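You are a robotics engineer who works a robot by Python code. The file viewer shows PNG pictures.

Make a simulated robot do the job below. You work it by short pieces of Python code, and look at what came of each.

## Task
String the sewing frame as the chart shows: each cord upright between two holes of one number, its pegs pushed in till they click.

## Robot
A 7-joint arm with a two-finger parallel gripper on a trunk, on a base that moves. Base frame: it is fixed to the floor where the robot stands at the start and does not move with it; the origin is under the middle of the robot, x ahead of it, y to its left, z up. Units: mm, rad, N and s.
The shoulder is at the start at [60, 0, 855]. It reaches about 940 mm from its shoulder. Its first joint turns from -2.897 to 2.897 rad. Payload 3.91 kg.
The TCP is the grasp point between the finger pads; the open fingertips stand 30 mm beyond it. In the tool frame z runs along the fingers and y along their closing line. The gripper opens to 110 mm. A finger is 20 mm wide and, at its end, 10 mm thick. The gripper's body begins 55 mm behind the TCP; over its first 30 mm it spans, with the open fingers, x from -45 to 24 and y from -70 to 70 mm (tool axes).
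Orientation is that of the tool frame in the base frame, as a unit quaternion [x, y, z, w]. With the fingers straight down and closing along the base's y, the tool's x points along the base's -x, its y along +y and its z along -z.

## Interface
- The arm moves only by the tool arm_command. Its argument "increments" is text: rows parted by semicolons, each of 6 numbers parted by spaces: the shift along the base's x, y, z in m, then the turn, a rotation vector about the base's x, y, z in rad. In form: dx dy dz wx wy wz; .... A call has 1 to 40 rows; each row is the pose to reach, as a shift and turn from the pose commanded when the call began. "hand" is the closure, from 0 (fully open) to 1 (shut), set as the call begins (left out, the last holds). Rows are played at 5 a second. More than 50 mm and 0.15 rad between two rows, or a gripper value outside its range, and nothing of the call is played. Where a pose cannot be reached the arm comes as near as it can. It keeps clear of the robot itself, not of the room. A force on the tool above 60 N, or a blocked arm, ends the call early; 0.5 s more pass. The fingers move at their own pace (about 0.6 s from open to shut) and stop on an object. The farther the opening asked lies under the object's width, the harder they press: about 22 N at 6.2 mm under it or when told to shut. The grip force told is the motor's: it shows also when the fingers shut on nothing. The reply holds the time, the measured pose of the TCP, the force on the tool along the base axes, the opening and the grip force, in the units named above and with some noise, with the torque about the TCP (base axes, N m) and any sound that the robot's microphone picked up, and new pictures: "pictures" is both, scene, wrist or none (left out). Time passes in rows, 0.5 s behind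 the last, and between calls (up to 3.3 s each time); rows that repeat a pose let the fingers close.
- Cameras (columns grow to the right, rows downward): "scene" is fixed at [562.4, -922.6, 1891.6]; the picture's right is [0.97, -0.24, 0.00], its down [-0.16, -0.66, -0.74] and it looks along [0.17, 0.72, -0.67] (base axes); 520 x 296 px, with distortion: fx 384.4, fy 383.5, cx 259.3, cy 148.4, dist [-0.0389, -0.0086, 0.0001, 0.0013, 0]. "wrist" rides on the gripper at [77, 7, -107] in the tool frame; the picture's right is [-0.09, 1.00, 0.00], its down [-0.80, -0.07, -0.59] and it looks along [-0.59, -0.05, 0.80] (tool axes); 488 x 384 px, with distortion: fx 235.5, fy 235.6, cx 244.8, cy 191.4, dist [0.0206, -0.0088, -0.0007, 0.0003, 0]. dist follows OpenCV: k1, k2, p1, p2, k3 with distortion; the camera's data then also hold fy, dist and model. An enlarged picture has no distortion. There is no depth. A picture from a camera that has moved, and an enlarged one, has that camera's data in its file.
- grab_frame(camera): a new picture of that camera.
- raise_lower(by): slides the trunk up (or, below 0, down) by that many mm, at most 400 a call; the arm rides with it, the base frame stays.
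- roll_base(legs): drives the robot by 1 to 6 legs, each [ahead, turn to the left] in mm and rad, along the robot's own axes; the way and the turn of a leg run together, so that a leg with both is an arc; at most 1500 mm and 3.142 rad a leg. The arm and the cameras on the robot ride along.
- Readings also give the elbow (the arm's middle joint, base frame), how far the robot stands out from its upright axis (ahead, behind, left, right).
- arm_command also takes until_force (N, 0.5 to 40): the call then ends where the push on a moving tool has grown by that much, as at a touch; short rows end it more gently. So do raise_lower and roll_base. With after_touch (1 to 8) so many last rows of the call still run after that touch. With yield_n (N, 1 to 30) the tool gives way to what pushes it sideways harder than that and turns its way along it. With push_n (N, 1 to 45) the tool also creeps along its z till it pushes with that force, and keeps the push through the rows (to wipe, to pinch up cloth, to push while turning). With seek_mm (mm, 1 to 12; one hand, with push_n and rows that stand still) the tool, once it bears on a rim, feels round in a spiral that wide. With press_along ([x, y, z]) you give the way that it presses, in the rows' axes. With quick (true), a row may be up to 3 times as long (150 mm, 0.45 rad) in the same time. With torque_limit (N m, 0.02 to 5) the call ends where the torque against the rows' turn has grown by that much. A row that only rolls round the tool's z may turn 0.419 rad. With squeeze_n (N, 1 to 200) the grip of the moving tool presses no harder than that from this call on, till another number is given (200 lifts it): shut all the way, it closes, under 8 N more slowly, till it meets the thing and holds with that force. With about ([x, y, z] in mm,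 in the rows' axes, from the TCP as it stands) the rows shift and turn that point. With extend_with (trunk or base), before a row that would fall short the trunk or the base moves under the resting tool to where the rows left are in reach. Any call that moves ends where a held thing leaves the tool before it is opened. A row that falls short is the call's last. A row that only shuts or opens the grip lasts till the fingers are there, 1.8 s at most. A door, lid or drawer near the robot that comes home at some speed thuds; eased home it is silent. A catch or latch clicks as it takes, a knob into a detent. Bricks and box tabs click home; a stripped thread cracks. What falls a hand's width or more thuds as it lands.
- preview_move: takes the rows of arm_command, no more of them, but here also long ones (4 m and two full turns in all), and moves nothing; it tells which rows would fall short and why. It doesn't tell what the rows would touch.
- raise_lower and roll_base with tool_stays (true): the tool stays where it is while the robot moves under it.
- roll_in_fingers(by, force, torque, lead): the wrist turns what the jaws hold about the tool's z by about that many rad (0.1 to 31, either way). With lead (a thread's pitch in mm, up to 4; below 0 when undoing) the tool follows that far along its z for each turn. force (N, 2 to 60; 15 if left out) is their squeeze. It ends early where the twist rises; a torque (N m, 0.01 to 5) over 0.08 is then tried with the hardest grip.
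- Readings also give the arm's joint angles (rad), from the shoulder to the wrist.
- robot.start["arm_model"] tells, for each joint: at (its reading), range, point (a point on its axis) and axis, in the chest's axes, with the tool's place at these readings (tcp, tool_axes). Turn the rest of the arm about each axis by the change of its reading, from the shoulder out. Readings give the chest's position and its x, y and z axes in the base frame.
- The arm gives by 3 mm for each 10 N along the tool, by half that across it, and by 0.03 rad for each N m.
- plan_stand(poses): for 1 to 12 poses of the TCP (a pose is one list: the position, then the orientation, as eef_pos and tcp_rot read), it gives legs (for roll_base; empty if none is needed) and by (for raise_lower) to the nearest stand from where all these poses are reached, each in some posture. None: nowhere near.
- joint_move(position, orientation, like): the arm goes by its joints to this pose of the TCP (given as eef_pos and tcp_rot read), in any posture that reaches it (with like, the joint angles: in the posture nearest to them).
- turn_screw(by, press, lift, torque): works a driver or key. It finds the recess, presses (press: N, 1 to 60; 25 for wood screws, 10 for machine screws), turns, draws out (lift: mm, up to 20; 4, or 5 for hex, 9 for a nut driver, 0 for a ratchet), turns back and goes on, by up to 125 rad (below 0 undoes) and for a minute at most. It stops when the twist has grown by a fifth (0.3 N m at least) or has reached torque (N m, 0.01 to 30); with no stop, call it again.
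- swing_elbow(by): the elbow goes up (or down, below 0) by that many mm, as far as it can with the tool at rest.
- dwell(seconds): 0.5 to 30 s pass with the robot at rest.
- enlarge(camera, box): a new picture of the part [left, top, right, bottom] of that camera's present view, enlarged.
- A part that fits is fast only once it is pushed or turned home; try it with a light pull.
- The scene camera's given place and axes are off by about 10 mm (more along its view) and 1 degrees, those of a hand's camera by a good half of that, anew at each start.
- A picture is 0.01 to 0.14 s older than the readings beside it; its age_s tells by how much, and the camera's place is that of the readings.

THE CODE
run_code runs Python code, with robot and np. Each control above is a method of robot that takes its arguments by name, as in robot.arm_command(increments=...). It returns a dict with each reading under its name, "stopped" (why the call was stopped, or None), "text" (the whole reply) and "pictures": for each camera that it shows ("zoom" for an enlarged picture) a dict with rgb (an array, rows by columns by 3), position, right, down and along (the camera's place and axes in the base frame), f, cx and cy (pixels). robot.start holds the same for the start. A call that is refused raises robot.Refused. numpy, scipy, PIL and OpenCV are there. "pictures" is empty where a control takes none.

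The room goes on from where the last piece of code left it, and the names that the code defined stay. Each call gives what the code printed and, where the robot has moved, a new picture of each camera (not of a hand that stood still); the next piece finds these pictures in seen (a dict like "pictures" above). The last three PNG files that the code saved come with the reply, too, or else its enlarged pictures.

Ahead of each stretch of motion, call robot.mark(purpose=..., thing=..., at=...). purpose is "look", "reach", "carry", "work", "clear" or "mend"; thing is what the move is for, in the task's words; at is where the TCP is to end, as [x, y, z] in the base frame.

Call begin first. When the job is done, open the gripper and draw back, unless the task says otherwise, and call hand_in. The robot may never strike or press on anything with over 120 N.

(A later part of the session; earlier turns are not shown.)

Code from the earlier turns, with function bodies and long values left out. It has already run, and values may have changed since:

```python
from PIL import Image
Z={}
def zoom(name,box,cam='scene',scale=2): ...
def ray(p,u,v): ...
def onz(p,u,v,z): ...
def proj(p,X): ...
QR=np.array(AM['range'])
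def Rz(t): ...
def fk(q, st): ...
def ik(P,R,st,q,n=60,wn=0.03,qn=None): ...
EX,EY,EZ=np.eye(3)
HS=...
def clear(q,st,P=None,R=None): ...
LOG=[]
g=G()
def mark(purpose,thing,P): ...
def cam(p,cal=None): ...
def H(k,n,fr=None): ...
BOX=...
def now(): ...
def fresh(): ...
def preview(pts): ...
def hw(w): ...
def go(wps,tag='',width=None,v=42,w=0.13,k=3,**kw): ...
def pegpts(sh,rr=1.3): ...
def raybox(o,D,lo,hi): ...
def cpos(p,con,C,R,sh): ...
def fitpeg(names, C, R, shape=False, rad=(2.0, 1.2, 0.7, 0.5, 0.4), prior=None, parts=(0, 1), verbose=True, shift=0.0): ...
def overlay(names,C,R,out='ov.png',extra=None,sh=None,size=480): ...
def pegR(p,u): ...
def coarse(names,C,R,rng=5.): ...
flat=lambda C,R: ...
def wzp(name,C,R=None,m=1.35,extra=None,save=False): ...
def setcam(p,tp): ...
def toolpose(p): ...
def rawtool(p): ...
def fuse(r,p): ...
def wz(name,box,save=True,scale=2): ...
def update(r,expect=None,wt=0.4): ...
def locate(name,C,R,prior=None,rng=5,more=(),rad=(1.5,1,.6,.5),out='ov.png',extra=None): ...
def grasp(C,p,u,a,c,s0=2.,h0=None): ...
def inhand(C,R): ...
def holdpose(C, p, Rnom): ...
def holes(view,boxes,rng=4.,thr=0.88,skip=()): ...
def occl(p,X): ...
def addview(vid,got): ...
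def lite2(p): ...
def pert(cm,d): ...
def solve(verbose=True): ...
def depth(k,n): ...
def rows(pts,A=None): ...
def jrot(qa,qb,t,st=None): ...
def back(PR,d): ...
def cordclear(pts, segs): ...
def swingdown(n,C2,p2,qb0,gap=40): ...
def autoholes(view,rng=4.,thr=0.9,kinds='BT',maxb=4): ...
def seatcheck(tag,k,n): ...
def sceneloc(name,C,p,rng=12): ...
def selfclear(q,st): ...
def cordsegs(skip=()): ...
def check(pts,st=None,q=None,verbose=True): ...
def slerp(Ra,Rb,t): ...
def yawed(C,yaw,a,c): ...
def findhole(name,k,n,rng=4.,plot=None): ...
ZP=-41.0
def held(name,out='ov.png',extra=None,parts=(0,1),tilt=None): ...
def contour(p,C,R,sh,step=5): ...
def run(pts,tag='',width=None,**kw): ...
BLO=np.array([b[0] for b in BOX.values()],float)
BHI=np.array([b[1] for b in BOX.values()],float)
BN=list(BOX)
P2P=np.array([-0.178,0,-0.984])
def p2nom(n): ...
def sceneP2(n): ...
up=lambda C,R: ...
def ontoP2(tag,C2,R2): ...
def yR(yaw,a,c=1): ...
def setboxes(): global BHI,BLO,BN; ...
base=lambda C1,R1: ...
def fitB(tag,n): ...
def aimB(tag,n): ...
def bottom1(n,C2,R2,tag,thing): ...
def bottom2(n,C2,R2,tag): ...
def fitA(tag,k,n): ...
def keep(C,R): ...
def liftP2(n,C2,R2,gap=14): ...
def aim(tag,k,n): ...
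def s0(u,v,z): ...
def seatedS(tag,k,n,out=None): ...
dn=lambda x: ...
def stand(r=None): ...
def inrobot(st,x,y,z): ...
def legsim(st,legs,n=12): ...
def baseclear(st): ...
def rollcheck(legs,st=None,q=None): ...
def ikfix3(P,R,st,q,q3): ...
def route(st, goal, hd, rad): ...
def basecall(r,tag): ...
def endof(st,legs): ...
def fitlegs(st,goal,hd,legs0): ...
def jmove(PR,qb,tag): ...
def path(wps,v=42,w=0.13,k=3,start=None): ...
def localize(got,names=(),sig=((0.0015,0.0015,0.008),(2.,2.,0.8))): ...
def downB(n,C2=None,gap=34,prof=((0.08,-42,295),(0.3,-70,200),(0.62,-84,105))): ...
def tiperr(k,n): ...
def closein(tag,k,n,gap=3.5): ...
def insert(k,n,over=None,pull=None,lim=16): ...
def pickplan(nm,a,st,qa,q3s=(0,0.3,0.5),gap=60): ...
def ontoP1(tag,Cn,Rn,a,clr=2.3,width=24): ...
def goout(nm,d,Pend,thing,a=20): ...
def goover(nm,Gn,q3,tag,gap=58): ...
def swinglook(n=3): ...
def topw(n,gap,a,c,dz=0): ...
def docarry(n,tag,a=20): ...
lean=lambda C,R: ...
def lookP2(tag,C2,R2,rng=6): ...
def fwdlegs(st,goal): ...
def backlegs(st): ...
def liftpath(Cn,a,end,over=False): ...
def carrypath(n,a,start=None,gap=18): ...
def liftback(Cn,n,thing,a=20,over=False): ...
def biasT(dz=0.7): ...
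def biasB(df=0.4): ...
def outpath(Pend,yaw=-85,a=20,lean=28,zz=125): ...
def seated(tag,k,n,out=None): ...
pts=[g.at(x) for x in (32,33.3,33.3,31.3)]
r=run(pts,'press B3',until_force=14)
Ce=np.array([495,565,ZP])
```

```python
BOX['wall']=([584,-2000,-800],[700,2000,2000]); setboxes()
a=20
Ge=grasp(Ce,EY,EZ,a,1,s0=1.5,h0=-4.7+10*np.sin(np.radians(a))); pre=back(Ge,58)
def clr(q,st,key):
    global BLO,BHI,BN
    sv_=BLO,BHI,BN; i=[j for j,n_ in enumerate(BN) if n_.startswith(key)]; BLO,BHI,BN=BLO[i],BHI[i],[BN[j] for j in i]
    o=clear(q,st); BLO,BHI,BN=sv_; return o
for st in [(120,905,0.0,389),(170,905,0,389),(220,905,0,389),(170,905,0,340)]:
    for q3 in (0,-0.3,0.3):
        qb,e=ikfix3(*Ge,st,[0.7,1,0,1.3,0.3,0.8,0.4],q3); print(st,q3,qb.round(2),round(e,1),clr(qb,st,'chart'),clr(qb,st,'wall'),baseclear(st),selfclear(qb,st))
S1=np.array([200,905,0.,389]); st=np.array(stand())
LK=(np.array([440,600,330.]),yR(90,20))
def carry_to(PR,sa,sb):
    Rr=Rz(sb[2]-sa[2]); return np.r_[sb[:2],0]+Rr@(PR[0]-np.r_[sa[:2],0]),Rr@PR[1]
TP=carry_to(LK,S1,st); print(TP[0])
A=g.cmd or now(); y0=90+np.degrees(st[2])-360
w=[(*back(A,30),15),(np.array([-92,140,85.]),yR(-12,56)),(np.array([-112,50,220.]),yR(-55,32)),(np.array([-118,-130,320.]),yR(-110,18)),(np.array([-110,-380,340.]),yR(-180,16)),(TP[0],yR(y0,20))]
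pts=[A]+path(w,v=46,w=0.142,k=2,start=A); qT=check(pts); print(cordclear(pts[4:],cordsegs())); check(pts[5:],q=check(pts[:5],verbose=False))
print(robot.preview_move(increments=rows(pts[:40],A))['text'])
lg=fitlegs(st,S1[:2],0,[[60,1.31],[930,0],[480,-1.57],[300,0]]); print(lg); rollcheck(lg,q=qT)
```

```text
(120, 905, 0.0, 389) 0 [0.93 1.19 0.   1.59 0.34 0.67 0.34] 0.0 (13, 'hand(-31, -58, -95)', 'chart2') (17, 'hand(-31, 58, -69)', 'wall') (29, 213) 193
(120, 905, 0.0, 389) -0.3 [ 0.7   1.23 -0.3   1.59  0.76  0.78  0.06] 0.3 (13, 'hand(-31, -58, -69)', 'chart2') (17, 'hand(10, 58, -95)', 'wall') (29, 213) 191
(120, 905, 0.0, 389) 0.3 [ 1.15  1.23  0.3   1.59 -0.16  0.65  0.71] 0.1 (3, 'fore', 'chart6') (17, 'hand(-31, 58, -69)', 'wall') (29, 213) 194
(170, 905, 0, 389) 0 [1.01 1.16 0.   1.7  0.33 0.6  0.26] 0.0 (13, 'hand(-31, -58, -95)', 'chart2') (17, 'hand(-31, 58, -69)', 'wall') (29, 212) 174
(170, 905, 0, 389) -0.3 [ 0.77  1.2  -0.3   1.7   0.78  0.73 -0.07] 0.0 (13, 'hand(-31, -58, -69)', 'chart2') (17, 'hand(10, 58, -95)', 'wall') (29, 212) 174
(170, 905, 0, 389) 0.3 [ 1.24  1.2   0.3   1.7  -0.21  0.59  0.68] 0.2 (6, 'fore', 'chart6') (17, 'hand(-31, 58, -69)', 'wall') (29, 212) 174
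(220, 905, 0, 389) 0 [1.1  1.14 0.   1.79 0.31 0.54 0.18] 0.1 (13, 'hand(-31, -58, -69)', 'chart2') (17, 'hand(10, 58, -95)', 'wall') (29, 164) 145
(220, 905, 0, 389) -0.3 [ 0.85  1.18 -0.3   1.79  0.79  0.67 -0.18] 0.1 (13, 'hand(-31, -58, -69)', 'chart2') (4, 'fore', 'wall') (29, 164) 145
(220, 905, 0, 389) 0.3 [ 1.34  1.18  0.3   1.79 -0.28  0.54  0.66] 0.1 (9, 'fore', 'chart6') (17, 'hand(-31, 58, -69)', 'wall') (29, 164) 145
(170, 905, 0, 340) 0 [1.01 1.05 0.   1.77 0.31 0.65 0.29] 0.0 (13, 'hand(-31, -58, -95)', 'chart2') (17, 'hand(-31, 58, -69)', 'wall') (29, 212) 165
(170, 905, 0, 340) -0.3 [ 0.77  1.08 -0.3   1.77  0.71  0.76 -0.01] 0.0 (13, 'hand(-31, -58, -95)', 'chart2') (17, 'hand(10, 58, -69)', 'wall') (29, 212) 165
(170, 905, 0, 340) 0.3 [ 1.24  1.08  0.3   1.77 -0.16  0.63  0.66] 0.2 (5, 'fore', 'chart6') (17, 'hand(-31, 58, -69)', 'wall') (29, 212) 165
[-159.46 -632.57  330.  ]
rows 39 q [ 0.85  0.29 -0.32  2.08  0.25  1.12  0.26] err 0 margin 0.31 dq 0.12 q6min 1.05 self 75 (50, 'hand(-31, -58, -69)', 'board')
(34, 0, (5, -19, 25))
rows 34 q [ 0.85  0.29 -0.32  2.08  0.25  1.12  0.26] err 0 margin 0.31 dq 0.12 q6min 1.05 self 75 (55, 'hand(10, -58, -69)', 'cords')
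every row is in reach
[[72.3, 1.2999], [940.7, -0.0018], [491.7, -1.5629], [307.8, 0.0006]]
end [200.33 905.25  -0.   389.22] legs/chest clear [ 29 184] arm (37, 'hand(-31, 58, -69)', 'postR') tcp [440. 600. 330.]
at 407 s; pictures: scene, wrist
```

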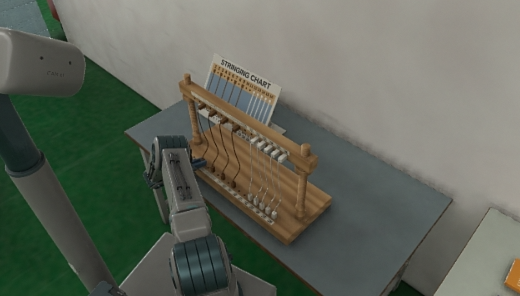

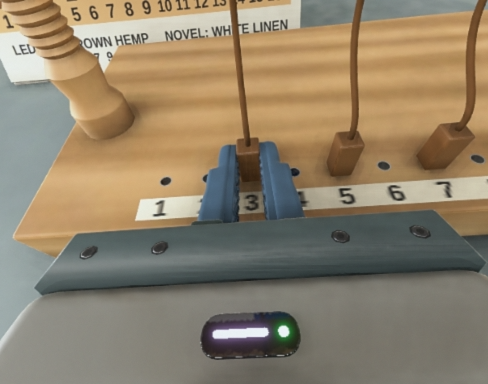

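```python
S1=np.array([190,905,0.,389]); st=np.array(stand())
LK=(np.array([440,605,340.]),yR(90,20)); TP=carry_to(LK,S1,st)
A=g.cmd or now()
w=[(*back(A,30),15),(np.array([-92,140,85.]),yR(-12,56)),(np.array([-112,50,220.]),yR(-55,32)),(np.array([-118,-130,325.]),yR(-110,18)),(np.array([-115,-380,345.]),yR(-180,16)),(TP[0],yR(y0,20))]
pts=[A,A]+path(w,v=46,w=0.142,k=2,start=A); qT=check(pts); assert len(pts)<=40
pv=robot.preview_move(increments=rows(pts,A))['text']; assert 'every row is in reach' in pv,pv
mark('clear','lower peg of the brown cord at 3',TP[0]); r=run(pts,'clear',width=19.5)
st=np.array(stand()); lg=fitlegs(st,[-130,915],0,[[30,1.31],[940,0],[490,-1.57]]); print(lg); e_=rollcheck(lg)
zoom('a',[170,60,330,230],scale=2)
```

```text
rows 40 q [ 0.81  0.28 -0.32  2.06  0.25  1.15  0.29] err 0 margin 0.31 dq 0.12 q6min 1.06 self 80 (50, 'hand(-31, -58, -69)', 'board')
clear t 415.8 P [-151.6 -627.1  341.2] z [-0.087, 0.332, -0.939] x [-0.245, 0.907, 0.344] Fo [-0.2  0.2  0.2] w 18.9 0.0 q [1.19 0.27 0.11 2.06 0.15 1.13 0.4 ] stop None
   >> joints allow a turn about the tool's z of: [2.793, -4.712]
   off [-0.51 -1.    0.83] [ 0.07 -0.22 -0.08] elbow [-328. -493.  748.] chest z 389
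[[45.6, 1.3111], [961.3, 0.0004], [503.4, -1.5756]]
end [-129.8   915.23    0.    389.42] legs/chest clear [ 39 204] arm (52, 'hand(-31, 58, -69)', 'postR') tcp [120. 614. 341.]
a (295, 520, 3) {'f': 663.0, 'cx': 276.3, 'cy': 153.6}
at 416 s; pictures: scene, wrist, a.png
```

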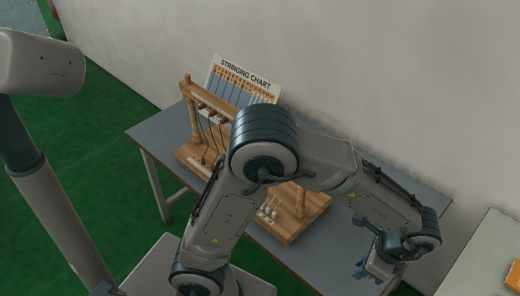

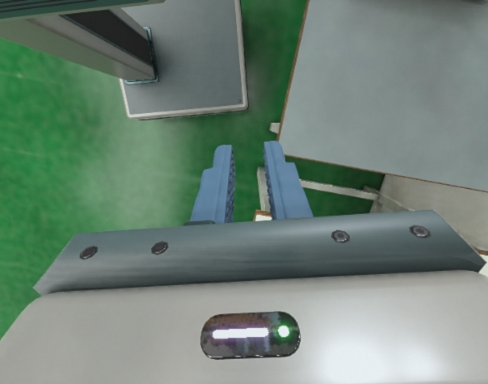

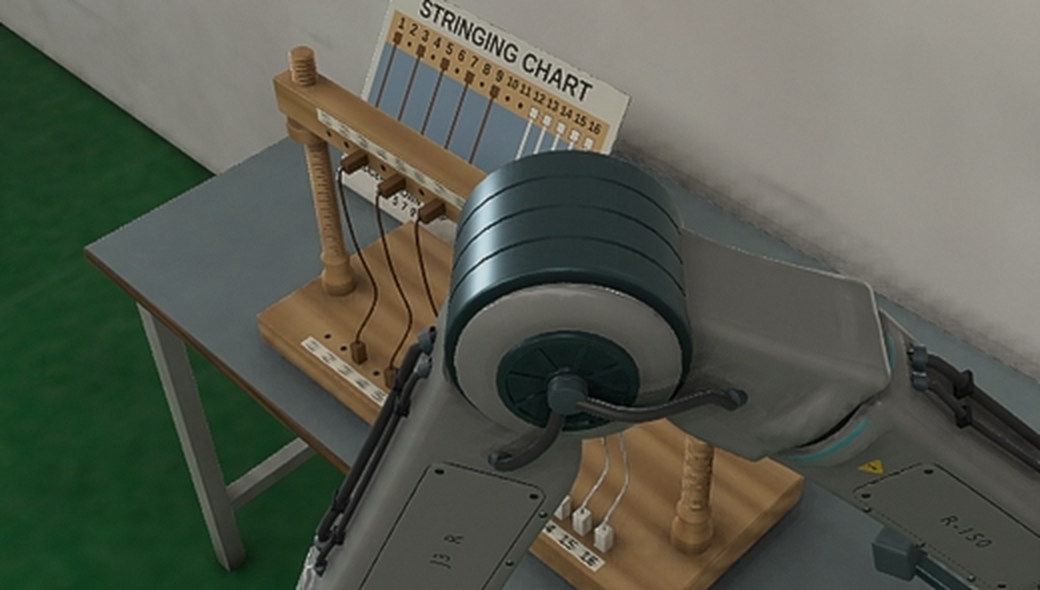

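```python
Ge=grasp(Ce,EY,EZ,20,1,s0=0.8,h0=-1.3)
mark('reach','last brown cord, behind the chart',Ge[0])
lg=fitlegs(np.array(stand()),[-170,925],0,[[30,1.31],[980,0],[450,-1.57]]); print(lg); e_=rollcheck(lg)
r=basecall(robot.roll_base(legs=lg),'round the corner')
```

```text
[[42.0, 1.3189], [1001.3, 0.001], [459.3, -1.584]]
end [-169.84  925.3     0.    389.42] legs/chest clear [ 49 206] arm (53, 'hand(-31, 58, -69)', 'postR') tcp [ 80. 624. 341.]
round the corner t 428.5 P [ 98.1 599.7 340.9] z [0.02, 0.342, -0.939] x [0.039, 0.939, 0.343] Fo [-0.5 -1.2 -0.5] w 18.9 0.1 q [1.19 0.27 0.1  2.06 0.15 1.13 0.4 ] stop None
   >> cut short: leg 3
   stand [-139.78  912.64   -0.04  389.02]
at 428 s; pictures: scene, wrist
```

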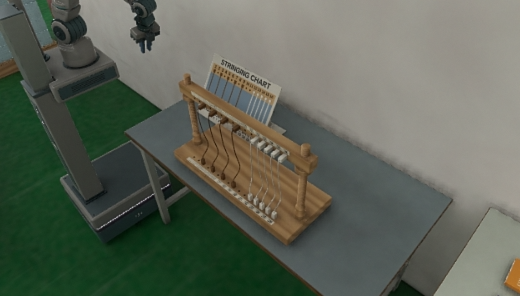

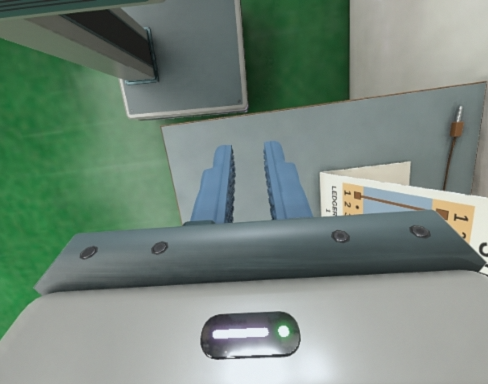

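```python
print(r['text']); print(baseclear(np.array(stand())))
print([ (t,[l for l in d['text'].split('\n') if 'cut' in l or 'bump' in l]) for t,d in LOG if 'cut short' in d.get('text','') or 'bump' in d.get('text','')])
zoom('a',[50,110,230,260],scale=2)
wz('b',[368,75,488,215],scale=2)
cm=cam(g.img); print(onz(cm,457,129,ZP),onz(cm,460,108,ZP),onz(cm,447,185,ZP-5))
```

```text
clock: 428.5
eef_pos: [446.4, 629.7, 1109.1]
tcp_rot: [0.495, 0.851, 0.09, -0.149]
ft_force: [0.2, -1.3, -0.5]
ft_torque: [-0.03, -0.01, -0.01]
gripper_width: 18.9
grasp_force: 0.1
joint angles: [1.192, 0.269, 0.105, 2.061, 0.152, 1.129, 0.396]
elbow: [243.3, 714.8, 1511.3]
trunk travel left (down, up): [-603.0, 7.0]
robot x, y, heading: [79.3, 771.2, 0.513]
stands out: [306.0, 257.0, 258.0, 433.0]
chest position: [78.7, 768.7, 1157.2]
chest axes: [[0.8702, 0.4926, 0.0], [-0.4926, 0.8702, 0.0], [0.0, -0.0001, 1.0]]
cut short: leg 3
(26, 270)
[('drive', ['cut short: leg 2']), ('round the corner', ['cut short: leg 3'])]
a (295, 520, 3) {'f': 742.0, 'cx': 494.1, 'cy': 75.3}
[515.49 562.93 -41.  ] [516.42 603.33 -41.  ] [512.51 443.66 -46.  ]
at 428 s; pictures: a.png, b.png
```

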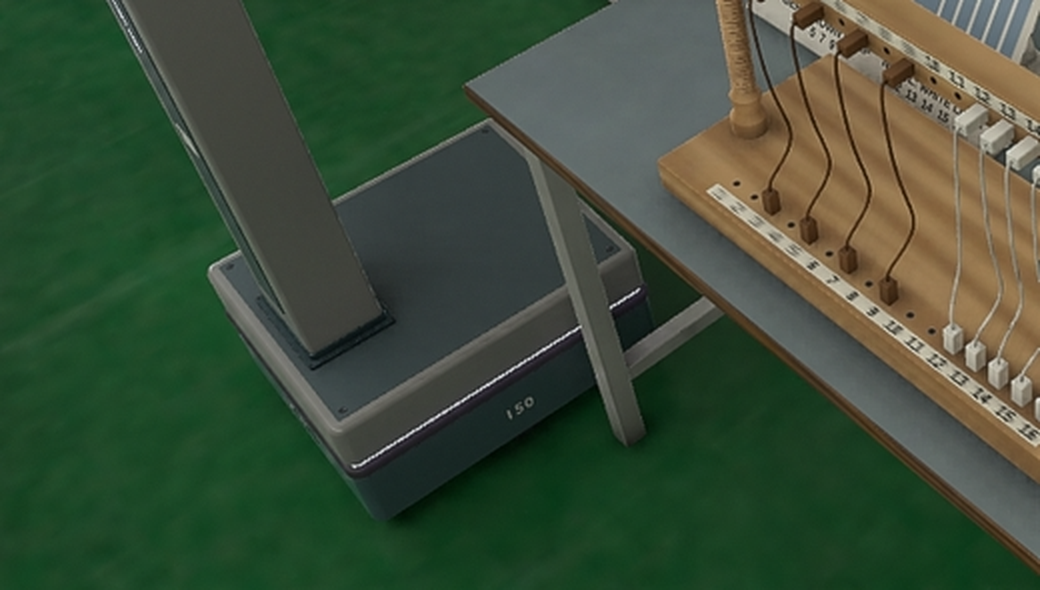

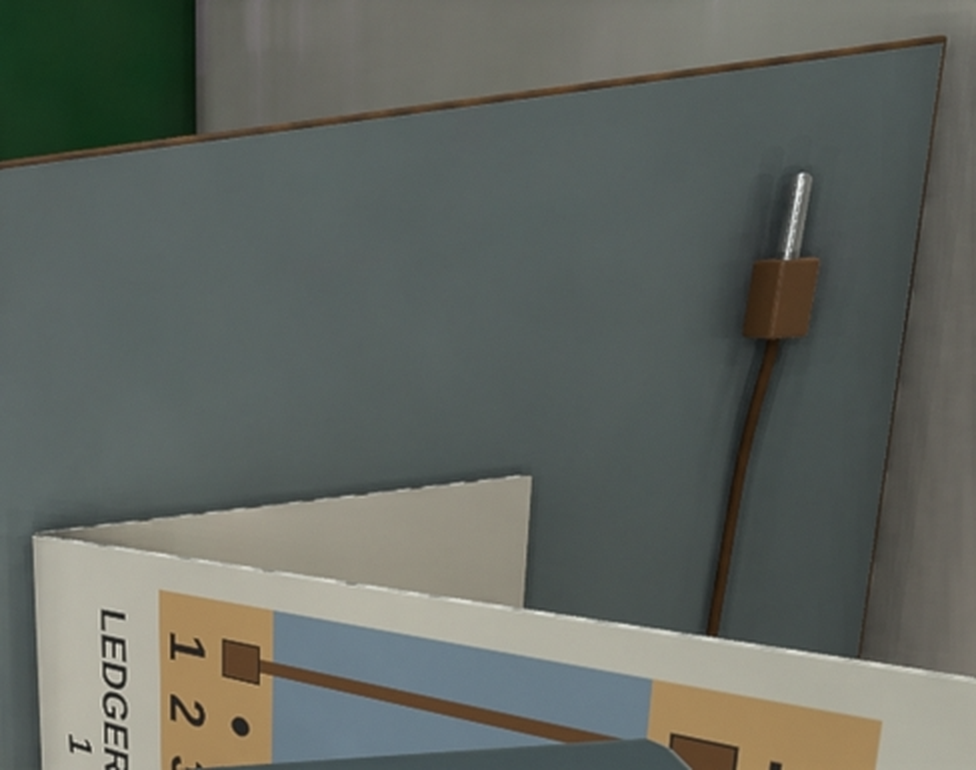

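```python
cb=cam(Z['b'])
def P_(u,v,z): return onz(cb,u/2,v/2,z).round(1)
print('table corner',P_(945,37,-48),'back edge',P_(860,655,-48),'left edge',P_(5,162,-48))
print('wall foot',P_(196,5,-768),P_(195,130,-768))
print('chart base',P_(531,476,-46),P_(33,535,-46))
print('peg',P_(783,298,ZP),'tip',P_(803,174,ZP),'cord',P_(712,630,-46.5))
cm=cam(g.img); print('front corner',onz(cm,161.5,125.5,-48), 'wall foot',onz(cm,350,5,-768),onz(cm,350,95,-768))
Ce,Re=locate('e0',np.array([515,563,ZP]),pegR(EY,EZ),flat,rng=6); print(Ce,Re[:,0])
wz('c',[100,0,400,236])
```

```text
table corner [566.9 646.7 -48. ] back edge [567.7 415.4 -48. ] left edge [235.8 647.6 -48. ]
wall foot [ 590.5  776.6 -768. ] [ 589.1  676.  -768. ]
chart base [431.9 505.9 -46. ] [239.8 506.2 -46. ]
peg [515.6 563.  -41. ] tip [517.6 606.4 -41. ] cord [507.2 433.8 -46.5]
front corner [-86.03 648.25 -48.  ] wall foot [ 591.9  1059.62 -768.  ] [ 592.4   693.14 -768.  ]
C [516.08 562.86 -43.09] axis [0.04, 0.999, 0.002] y [-0.999, 0.04, -0.0] sd [0.72 0.12 0.88] [0.2 0.2 0.3] rms 0.49  shifts []
   in tool [-149.74  417.98  356.3 ] [ 0.94 -0.    0.34]
[516.08 562.86 -43.09] [0.04 1.   0.  ]
at 428 s; pictures: ov.png, c.png
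```

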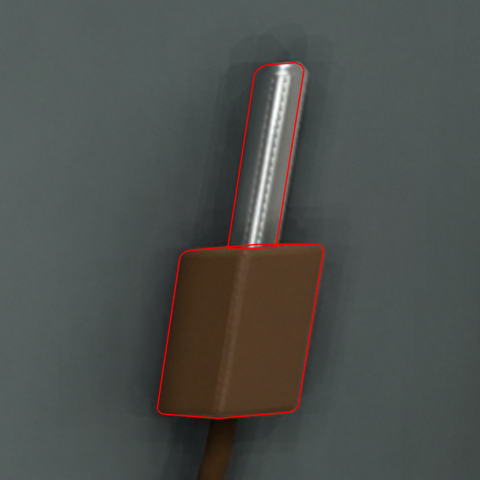

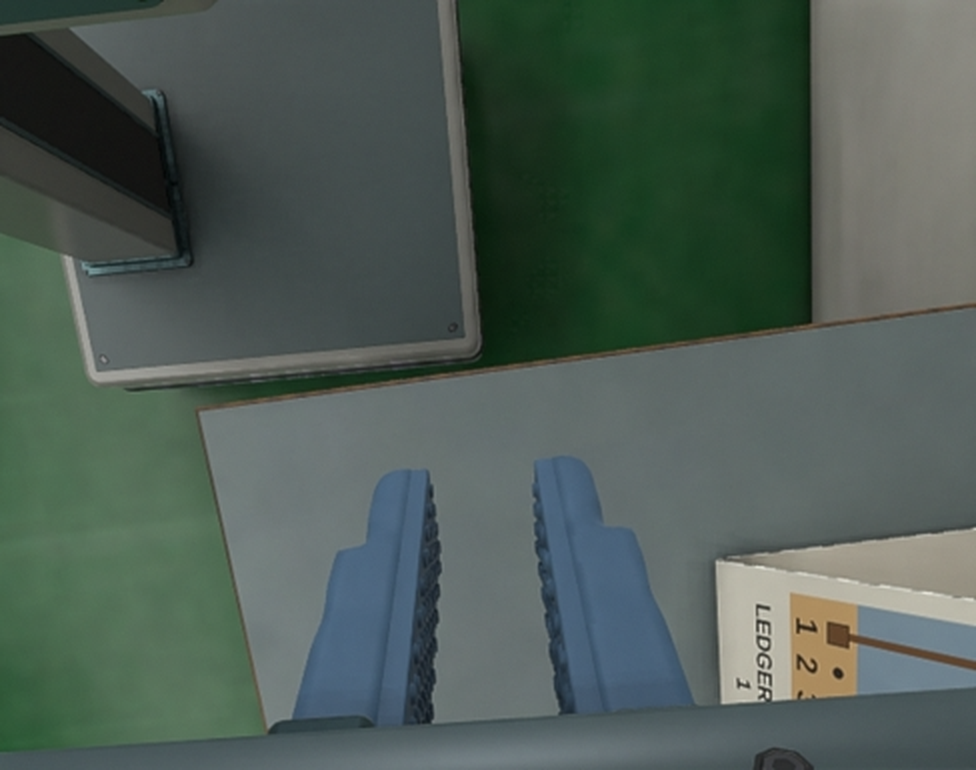

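```python
p=zoom('a',[95,0,195,57],scale=2)
cs=cam(p); P,Rt=now()
from PIL import ImageDraw
im=Image.open('a.png').convert('RGB'); d=ImageDraw.Draw(im)
for z in (30,0,-55,-85,-115,-135,-170):
    U=[proj(cs,P+Rt@np.array([0,y,z],float))[0]*2 for y in(-70,-55,0,55,70)]
    for u in U: d.ellipse([u[0]-2,u[1]-2,u[0]+2,u[1]+2],fill='red')
im.save('b.png'); print([k for k in Z if 'position' in Z[k] and abs(Z[k]['position'][2]-1891.6)<1])
```

```text
a (295, 520, 3) {'f': 1919.6, 'cx': 838.4, 'cy': 754.7}
['s1', 's2', 's3', 's4', 's5', 't1', 't2', 't3', 'r1', 'r2', 'r3', 's6', 's7', 's8', 's9', 's10', 's11', 's12', 's13', 's14', 's15', 's16', 's17', 's18', 's19', 's20', 'a']
at 428 s; pictures: a.png, b.png
```

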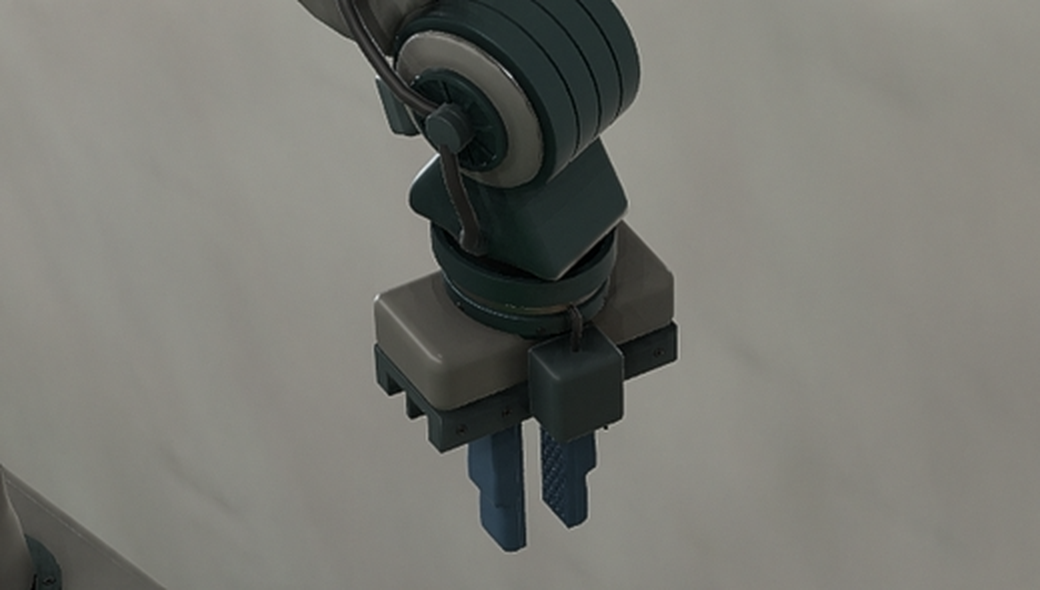

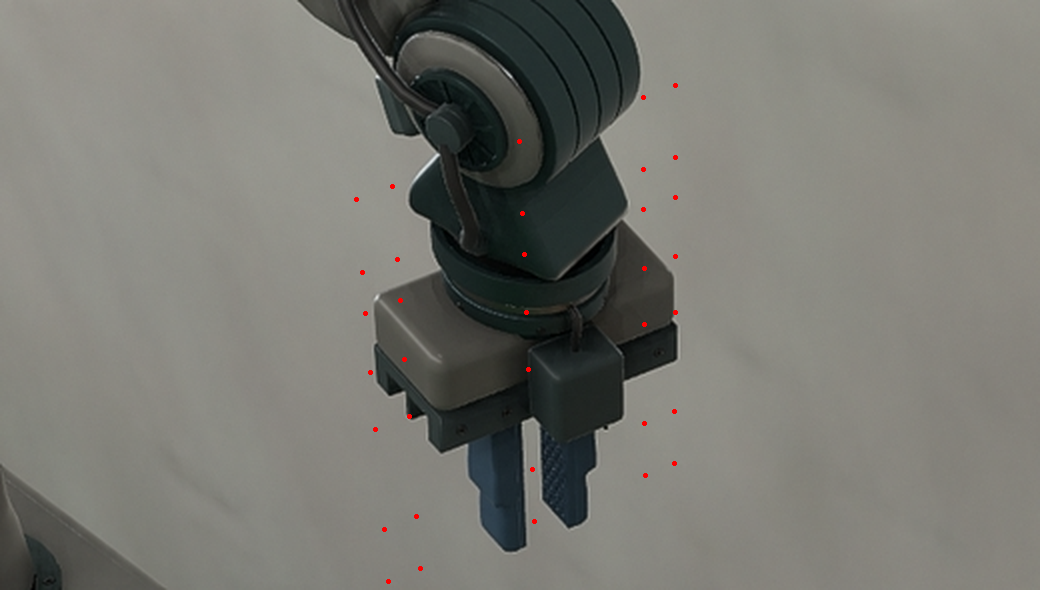

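```python
ps_=robot.grab_frame(camera='scene')['pictures']['scene']; cs=cam(dict(ps_))
d_=ray(cs,214.6,53.3); d_=d_[1] if isinstance(d_,tuple) else d_; t=(506-cs['position'][1])/d_[1]; print('chart top-left',cs['position']+t*d_)
HS0=list(HS); HS=[((c_[0],c_[1]*44/58 if abs(c_[1])==58 else c_[1],c_[2]),r_) for c_,r_ in HS0]
for k in [k for k in BOX if k.startswith('chart')]: BOX[k][1][1]=510
for i in range(7): BOX['chart%d'%i][1][0]=min(410,BOX['chart%d'%i][0][0]+40)
BOX['wall']=([587,-2000,-800],[700,2000,2000]); setboxes()
Ce=np.array([514.5,563,ZP]); Ge=grasp(Ce,Re[:,0],EZ,20,1,s0=0.8,h0=-1.3); pre=back(Ge,58)
st=np.array(stand())
for lg in ([[100,0.09],[200,-0.05]],[[300,0.07]],[[340,0.07]]):
    e_=rollcheck(lg); pts=path([(np.array([503,590,210.]),Ge[1]),pre,Ge],v=42,start=fk(np.array(g.last['joint angles']),e_)[:2]); qb=check(pts,st=e_)
    for q3 in (-0.2,0.1,0.3):
        q_,e=ikfix3(*Ge,e_,qb,q3); print('   ',q3,q_.round(2),clr(q_,e_,'chart'),clr(q_,e_,'wall'))
```

```text
chart top-left [386.32 506.   216.63]
end [160.13 916.85  -0.   389.02] legs/chest clear [ 28 226] arm (121, 'hand(10, 44.0, -69)', 'wall') tcp [409. 615. 340.]
rows 13 q [1.05 1.2  0.1  1.6  0.17 0.65 0.45] err 0 margin 0.51 dq 0.10 q6min 0.65 self 117 (15, 'hand(10, 44.0, -69)', 'wall')
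    -0.2 [ 0.83  1.21 -0.2   1.6   0.63  0.73  0.13] (54, 'fore', 'chart6') (15, 'hand(10, 44.0, -69)', 'wall')
    0.1 [1.05 1.2  0.1  1.6  0.17 0.65 0.45] (40, 'fore', 'chart6') (15, 'hand(10, 44.0, -69)', 'wall')
    0.3 [ 1.2   1.22  0.3   1.6  -0.16  0.64  0.7 ] (28, 'fore', 'chart6') (15, 'hand(10, 44.0, -69)', 'wall')
end [160.15 909.85   0.03 389.02] legs/chest clear [ 26 223] arm (110, 'hand(-31, 44.0, -95)', 'wall') tcp [418. 615. 340.]
rows 13 q [1.07 1.19 0.1  1.62 0.19 0.63 0.45] err 0 margin 0.51 dq 0.10 q6min 0.63 self 117 (15, 'hand(10, 44.0, -69)', 'wall')
    -0.2 [ 0.85  1.2  -0.2   1.62  0.64  0.72  0.12] (55, 'fore', 'chart6') (15, 'hand(10, 44.0, -69)', 'wall')
    0.1 [1.07 1.19 0.1  1.62 0.18 0.63 0.45] (40, 'fore', 'chart6') (15, 'hand(10, 44.0, -69)', 'wall')
    0.3 [ 1.22  1.22  0.3   1.62 -0.16  0.63  0.71] (29, 'fore', 'chart6') (15, 'hand(10, 44.0, -69)', 'wall')
end [200.14 909.48   0.03 389.02] legs/chest clear [ 26 183] arm (70, 'hand(-31, 44.0, -95)', 'wall') tcp [458. 615. 340.]
rows 12 q [1.13 1.17 0.09 1.7  0.18 0.59 0.38] err 0 margin 0.50 dq 0.11 q6min 0.59 self 117 (15, 'hand(10, 44.0, -69)', 'wall')
    -0.2 [ 0.91  1.18 -0.2   1.7   0.65  0.68  0.03] (59, 'fore', 'chart6') (16, 'hand(10, 44.0, -69)', 'wall')
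    0.1 [1.14 1.17 0.1  1.7  0.16 0.58 0.4 ] (44, 'fore', 'chart6') (15, 'hand(10, 44.0, -69)', 'wall')
    0.3 [ 1.3   1.2   0.3   1.7  -0.21  0.59  0.69] (33, 'fore', 'chart6') (15, 'hand(10, 44.0, -69)', 'wall')
at 428 s; pictures: none, as the robot has not moved
```

```python
mark('reach','last brown cord, behind the chart',Ge[0])
r=basecall(robot.roll_base(legs=[[100,0.09],[200,-0.05]]),'beside the table'); print(baseclear(np.array(stand())))
Ce,Re=locate('e1',Ce,Re,flat,rng=6); print(Ce,Re[:,0])
wz('a',[130,20,430,256])
```

```text
beside the table t 431.2 P [402.6 612.9 340. ] z [0.006, 0.345, -0.939] x [0.004, 0.939, 0.345] Fo [ 0.1  0.  -1.3] w 18.9 0.0 q [1.19 0.27 0.1  2.06 0.15 1.13 0.4 ] stop None
   stand [155.04 915.05  -0.01 389.82]
(38, 231)
C [512.38 564.29 -40.46] axis [0.062, 0.998, 0.0] y [-0.998, 0.062, -0.0] sd [0.26 0.2  1.21] [0.2 0.2 0.2] rms 0.22  shifts []
   in tool [-176.27  107.95  341.39] [0.94 0.06 0.34]
[512.38 564.29 -40.46] [0.06 1.   0.  ]
at 431 s; pictures: scene, wrist, ov.png, a.png
```

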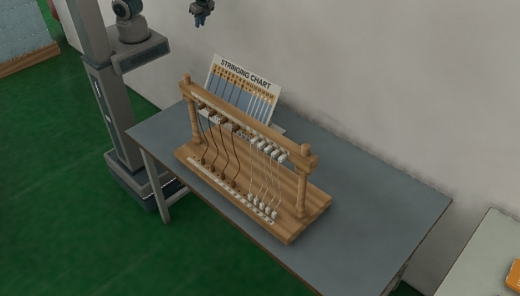

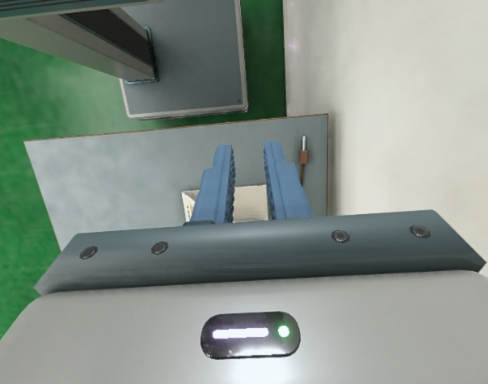

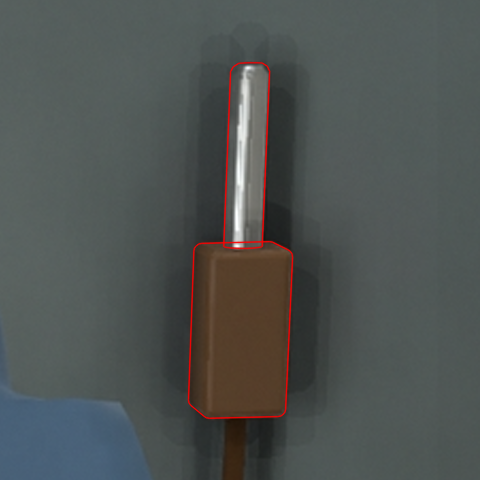

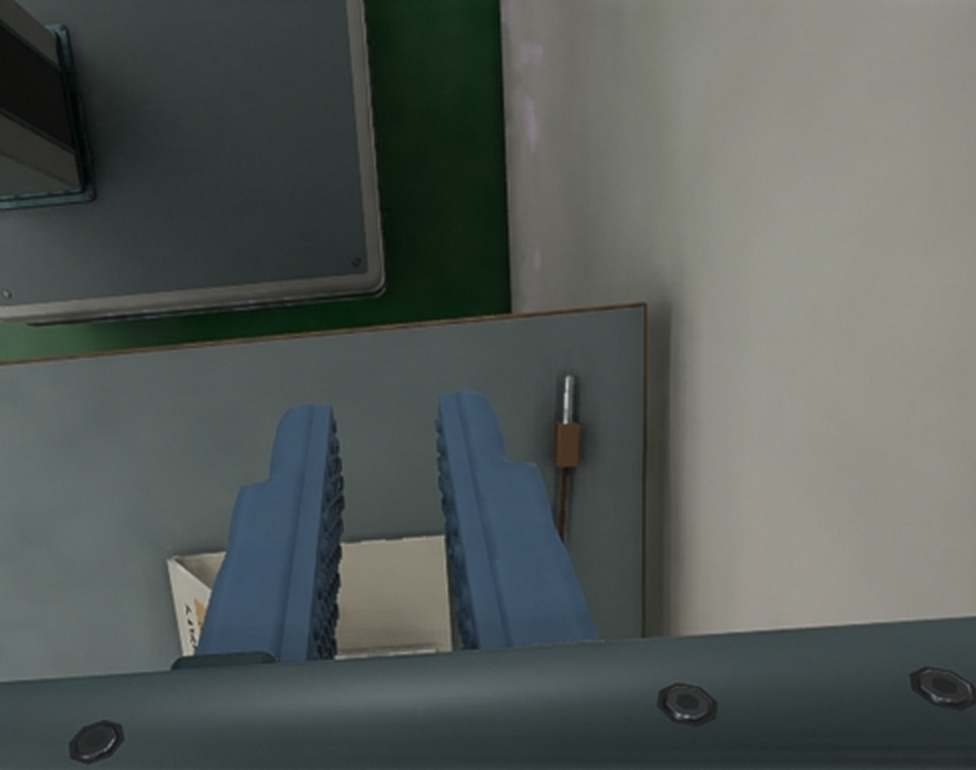

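```python
ca=cam(Z['a']); print('wall',onz(ca,250,2,-768),onz(ca,255.5,155,-768),'corner',onz(ca,323.5,151.5,-48),'plate',onz(ca,222,268,-46))
Ce[2]=ZP; Ge=grasp(Ce,Re[:,0],EZ,20,1,s0=0.8,h0=-1.3); pre=back(Ge,58)
pts=path([(np.array([498,585,215.]),Ge[1]),(pre[0]+[-2,8,45],pre[1]),(*pre,24)],v=42,k=3); q=check(pts); print(min(clr(check(pts[:i+1],verbose=False),stand(),'chart') for i in range(len(pts))))
pv=robot.preview_move(increments=rows(pts))['text']; assert 'every row is in reach' in pv,pv
mark('reach','peg of the last brown cord',Ge[0]); r=run(pts,'pre',width=24); assert not r['stopped']
Ce,Re=locate('e2',Ce,Re,flat,rng=5); print(Ce,Re[:,0], clear(np.array(r['joint angles']),stand()),clr(np.array(r['joint angles']),stand(),'chart'))
```

```text
wall [ 588.36 1063.34 -768.  ] [ 586.99  661.02 -768.  ] corner [566.65 647.66 -48.  ] plate [429.54 507.55 -46.  ]
rows 12 q [1.06 1.09 0.1  1.62 0.18 0.73 0.47] err 0 margin 0.51 dq 0.10 q6min 0.73 self 117 (19, 'hand(10, 44.0, -69)', 'wall')
(39, 'hand(-31, -44.0, -69)', 'chart6')
pre t 434.0 P [510.8 535.   40.8] z [0.021, 0.341, -0.94] x [0.052, 0.938, 0.342] Fo [0.6 0.1 0.7] w 24.0 0.0 q [1.06 1.09 0.1  1.62 0.17 0.73 0.47] stop None
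   >> joints allow a turn about the tool's z of: [3.142, -4.363]
   off [0.07 0.32 0.36] [-0.04 -0.11  0.25] elbow [390. 607. 535.] chest z 389
C [512.95 564.13 -39.9 ] axis [0.061, 0.998, -0.0] y [-0.998, 0.061, 0.0] sd [0.02 0.04 0.35] [0.2 0.2 0.1] rms 0.27  shifts []
   in tool [-0.37  0.5  85.62] [0.94 0.   0.34]
[512.95 564.13 -39.9 ] [ 0.06  1.   -0.  ] (19, 'hand(10, 44.0, -69)', 'wall') (47, 'fore', 'chart6')
at 434 s; pictures: scene, wrist, ov.png
```

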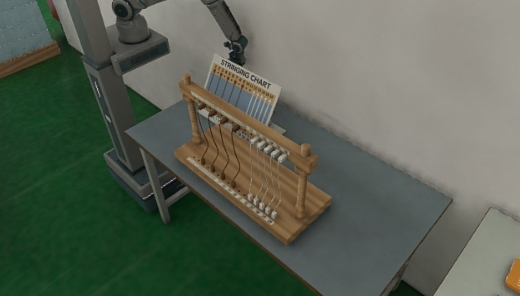

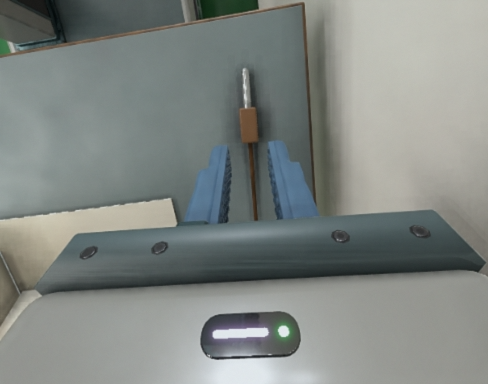

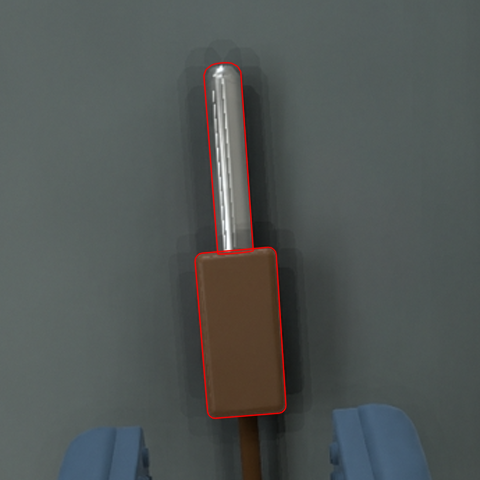

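```python
Ce,Re=ontoP1('e3',Ce,Re,20); print(g.hC0,g.dy)
zoom('a',[185,15,285,72],scale=2)
```

```text
onto peg t 435.5 P [512.9 554.5 -14.3] z [0.022, 0.341, -0.94] x [0.062, 0.938, 0.342] Fo [ 0.   0.  -0.1] w 24.0 0.1 q [1.04 1.19 0.1  1.61 0.19 0.63 0.47] stop None
   >> joints allow a turn about the tool's z of: [3.142, -4.363]
   off [ 0.71  0.34 -1.25] [ 0.03  0.04 -0.24] elbow [402. 599. 495.] chest z 389
C [512.71 564.16 -41.4 ] axis [0.059, 0.998, -0.0] y [-0.998, 0.059, 0.0] sd [0.03 0.06 0.28] [0.2 0.2 0.1] rms 0.40  shifts []
   in tool [-0.62 -0.84 28.41] [ 0.94 -0.01  0.34]
   residual [-0.82 -0.25  0.01]
[-0.62  0.   28.41] -0.8445956997640626
a (295, 520, 3) {'f': 1958.4, 'cx': 385.2, 'cy': 685.9}
at 435 s; pictures: scene, wrist, ov.png, a.png
```

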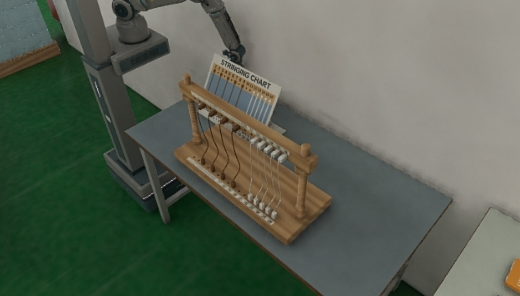

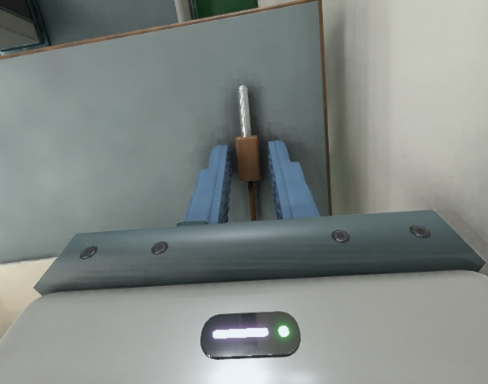

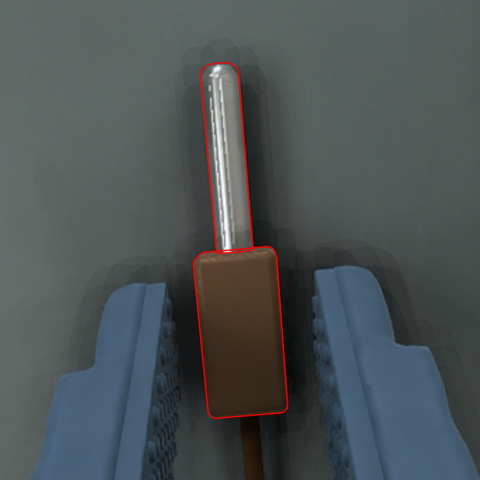

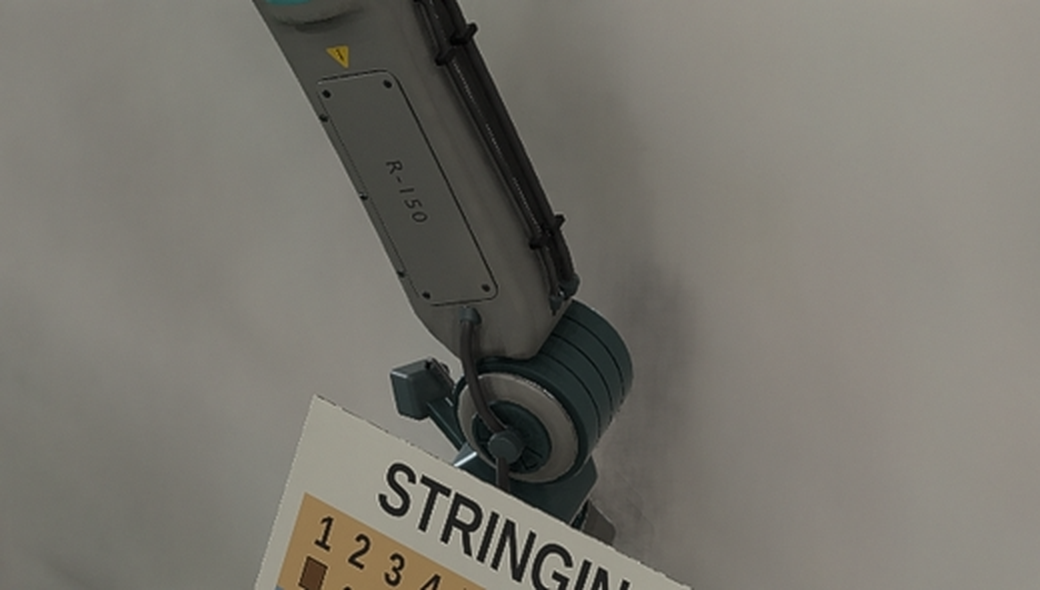

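```python
A=now(); pd=A[1]@g.hR[:,0]; yaw=np.degrees(np.arctan2(pd[1],pd[0])); f0,l0=Ce[:2]; a=20
HOLD=[160,520,283]
w=[(A[0]+[-1,0,30],A[1]),yawed([f0-6,l0-15,150],yaw,a,1),(*yawed([f0-10,l0-30,250],yaw,a,1),24),(*yawed([f0-12,l0-25,284],yaw-2,a,1),13),(*yawed([480,600,284],yaw-6,a,1),24),(*yawed([380,612,284],yaw-10,a,1),30),(*yawed([250,600,283],yaw-16,a,1),30),(*yawed(HOLD,65,a,1),28)]
LP=[A,A]+path(w,v=40,w=0.13,k=5.4); qh=check(LP); print(robot.preview_move(increments=rows(LP))['text'])
X=np.array([P+R@(g.hC-35*g.hR[:,0]) for P,R in LP]); print(X[14:].round())
st=np.array(stand())
def staysim(lg,PR,st,q,n=10):
    wq=(999,);sc=999;em=0;mg=9
    for s_ in legsim(st,lg,n):
        q,e=ik(*PR,s_,q,n=10,wn=0.01); em=max(em,e); wq=min(wq,clear(q,s_)); sc=min(sc,selfclear(q,s_)); mg=min(mg,np.minimum(q-QR[:,0],QR[:,1]-q).min())
    print('stay: end',np.round(s_,2),'q',q.round(2),'err %.1f margin %.2f self %d'%(em,mg,sc),wq,'base',np.array([baseclear(s_) for s_ in legsim(st,lg,n)]).min(0)); return q,s_
def carryL(n,a,start=None,gap=18):
    l=H('T',n)[1]; A=start or now()
    w=[yawed([-20,450,282],48,a,1),yawed([-62,400,282],40,a,1),yawed([-62,300,282],28,a,1),yawed([-54,l+40,281],4,a,1),(*topw(n,52,a,1,1),22),(*topw(n,34,a,1),12),(*topw(n,gap,a,1),12)]
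    return path(w,v=38,w=0.13,k=5.4,start=A)
for goal,hd in (([-490,715],0.0),([-480,700],0.35),([-490,740],-0.2)):
    lg=fitlegs(st,goal,hd,[[-290,0.01],[-220,0.95],[-220,-0.9]]); print(lg)
    q2,s2=staysim(lg,LP[-1],st,qh); p2=carryL(1,a,LP[-1]); q3=check(p2,s2,q2)
    Tn=topw(1,-30,a,1); q3=check(path([Tn],start=p2[-1]),s2,q3)
    Gp=grasp(p2nom(1),P2P,-EX,20,-1,s0=0,h0=-4.3); pre=back(Gp,34); l=225
    w=[(Tn[0]+[-18,0,12],Tn[1],14)]+[(np.array([f_,l,z]),slerp(Tn[1],pre[1],t)) for t,f_,z in((0.08,-42,295),(0.3,-70,200),(0.62,-84,105))]+[pre,Gp]
    check(path(w,v=32,w=0.1,k=2,start=Tn),s2,q3)
```

```text
rows 34 q [ 1.58  0.45 -0.22  1.89  0.18  1.16  0.11] err 0 margin 0.40 dq 0.08 q6min 0.63 self 117 (17, 'hand(10, 44.0, -69)', 'wall')
every row is in reach
[[498. 506. 262.]
 [494. 513. 272.]
 [489. 525. 279.]
 [478. 538. 282.]
 [462. 551. 284.]
 [442. 563. 284.]
 [417. 570. 284.]
 [388. 573. 284.]
 [358. 574. 284.]
 [328. 573. 284.]
 [298. 571. 283.]
 [270. 565. 283.]
 [243. 556. 283.]
 [218. 544. 283.]
 [195. 530. 283.]
 [177. 515. 283.]
 [163. 503. 283.]
 [153. 495. 283.]
 [147. 490. 283.]
 [145. 488. 283.]]
[[-264.4, 0.0229], [-223.2, 0.9307], [-222.7, -0.9492]]
stay: end [-490.22  714.94   -0.    389.32] q [0.49 0.77 0.08 1.3  0.33 1.1  1.41] err 0.0 margin 0.64 self 206 (125, 'hand(-50, 0, -125)', 'postL') base [  2 235]
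rows 23 q [ 0.83  0.73 -0.22  1.42  0.57  0.89  1.82] err 0 margin 0.73 dq 0.10 q6min 0.86 self 225 (78, 'hand(-31, 44.0, -69)', 'bar')
rows 5 q [ 0.77  0.8  -0.23  1.28  0.56  0.93  1.92] err 0 margin 1.08 dq 0.05 q6min 0.89 self 297 (37, 'hand(10, -44.0, -69)', 'postL')
rows 15 q [1.56 1.42 0.49 1.49 1.32 0.58 0.39] err 0 margin 0.64 dq 0.19 q6min 0.48 self 216 (40, 'hand(10, -44.0, -69)', 'postL')
[[-347.3, 0.0308], [-197.6, 1.0582], [-173.9, -0.7347]]
stay: end [-480.1   699.93    0.35  389.32] q [ 0.8   0.76 -0.02  1.32  0.41  1.11  1.35] err 0.0 margin 0.64 self 206 (125, 'hand(-50, 0, -125)', 'postL') base [ 36 236]
rows 23 q [ 1.15  0.74 -0.29  1.41  0.63  0.91  1.77] err 0 margin 0.73 dq 0.10 q6min 0.89 self 230 (78, 'hand(-31, 44.0, -69)', 'bar')
rows 5 q [ 1.1   0.81 -0.29  1.27  0.62  0.95  1.88] err 0 margin 1.06 dq 0.05 q6min 0.92 self 297 (37, 'hand(10, -44.0, -69)', 'postL')
rows 15 q [1.83 1.39 0.36 1.47 1.42 0.68 0.38] err 0 margin 0.67 dq 0.18 q6min 0.55 self 220 (40, 'hand(10, -44.0, -69)', 'postL')
[[-231.9, 0.0212], [-243.6, 0.8636], [-223.8, -1.0802]]
stay: end [-490.09  739.97   -0.2   389.32] q [0.34 0.79 0.13 1.26 0.29 1.11 1.43] err 0.0 margin 0.64 self 206 (125, 'hand(-50, 0, -125)', 'postL') base [ -4 235]
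rows 23 q [ 0.67  0.75 -0.18  1.36  0.54  0.91  1.84] err 0 margin 0.77 dq 0.10 q6min 0.87 self 250 (78, 'hand(-31, 44.0, -69)', 'bar')
rows 5 q [ 0.61  0.83 -0.2   1.22  0.53  0.95  1.94] err 0 margin 1.06 dq 0.05 q6min 0.91 self 302 (37, 'hand(10, -44.0, -69)', 'postL')
rows 15 q [1.38 1.45 0.53 1.43 1.21 0.56 0.48] err 0 margin 0.61 dq 0.17 q6min 0.48 self 198 (40, 'hand(10, -44.0, -69)', 'postL')
at 435 s; pictures: scene, wrist
```

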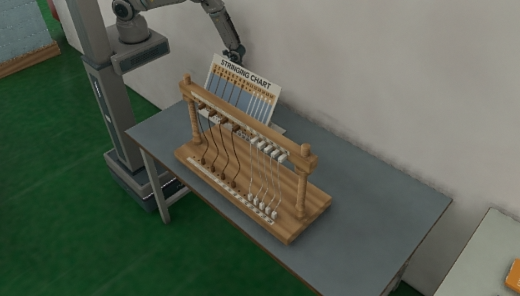

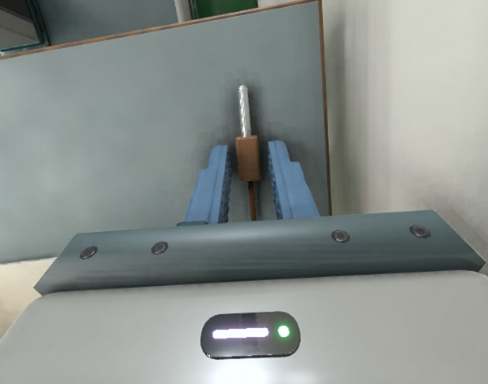

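```python
mark('carry','last brown cord to top hole 1',topw(1,18,a,1)[0])
r=run(LP,'lift',width=0); assert 12<r['gripper_width']<14.5 and not r['stopped']
swinglook(3); zoom('b',[120,20,290,150],scale=2)
```

```text
lift t 443.0 P [156.9 509.9 310.3] z [0.14, 0.312, -0.94] x [0.398, 0.851, 0.342] Fo [0.  0.2 0. ] w 13.3 22.1 q [ 1.6   0.45 -0.18  1.89  0.16  1.16  0.13] stop None
   >> joints allow a turn about the tool's z of: [3.84, -3.665]
   off [ 0.6  -1.6   0.28] [0.09 0.27 0.06] elbow [201. 718. 717.] chest z 390
b (295, 520, 3) {'f': 861.7, 'cx': 383.5, 'cy': 291.7}
at 446 s; pictures: scene, wrist, a.png, b.png
```

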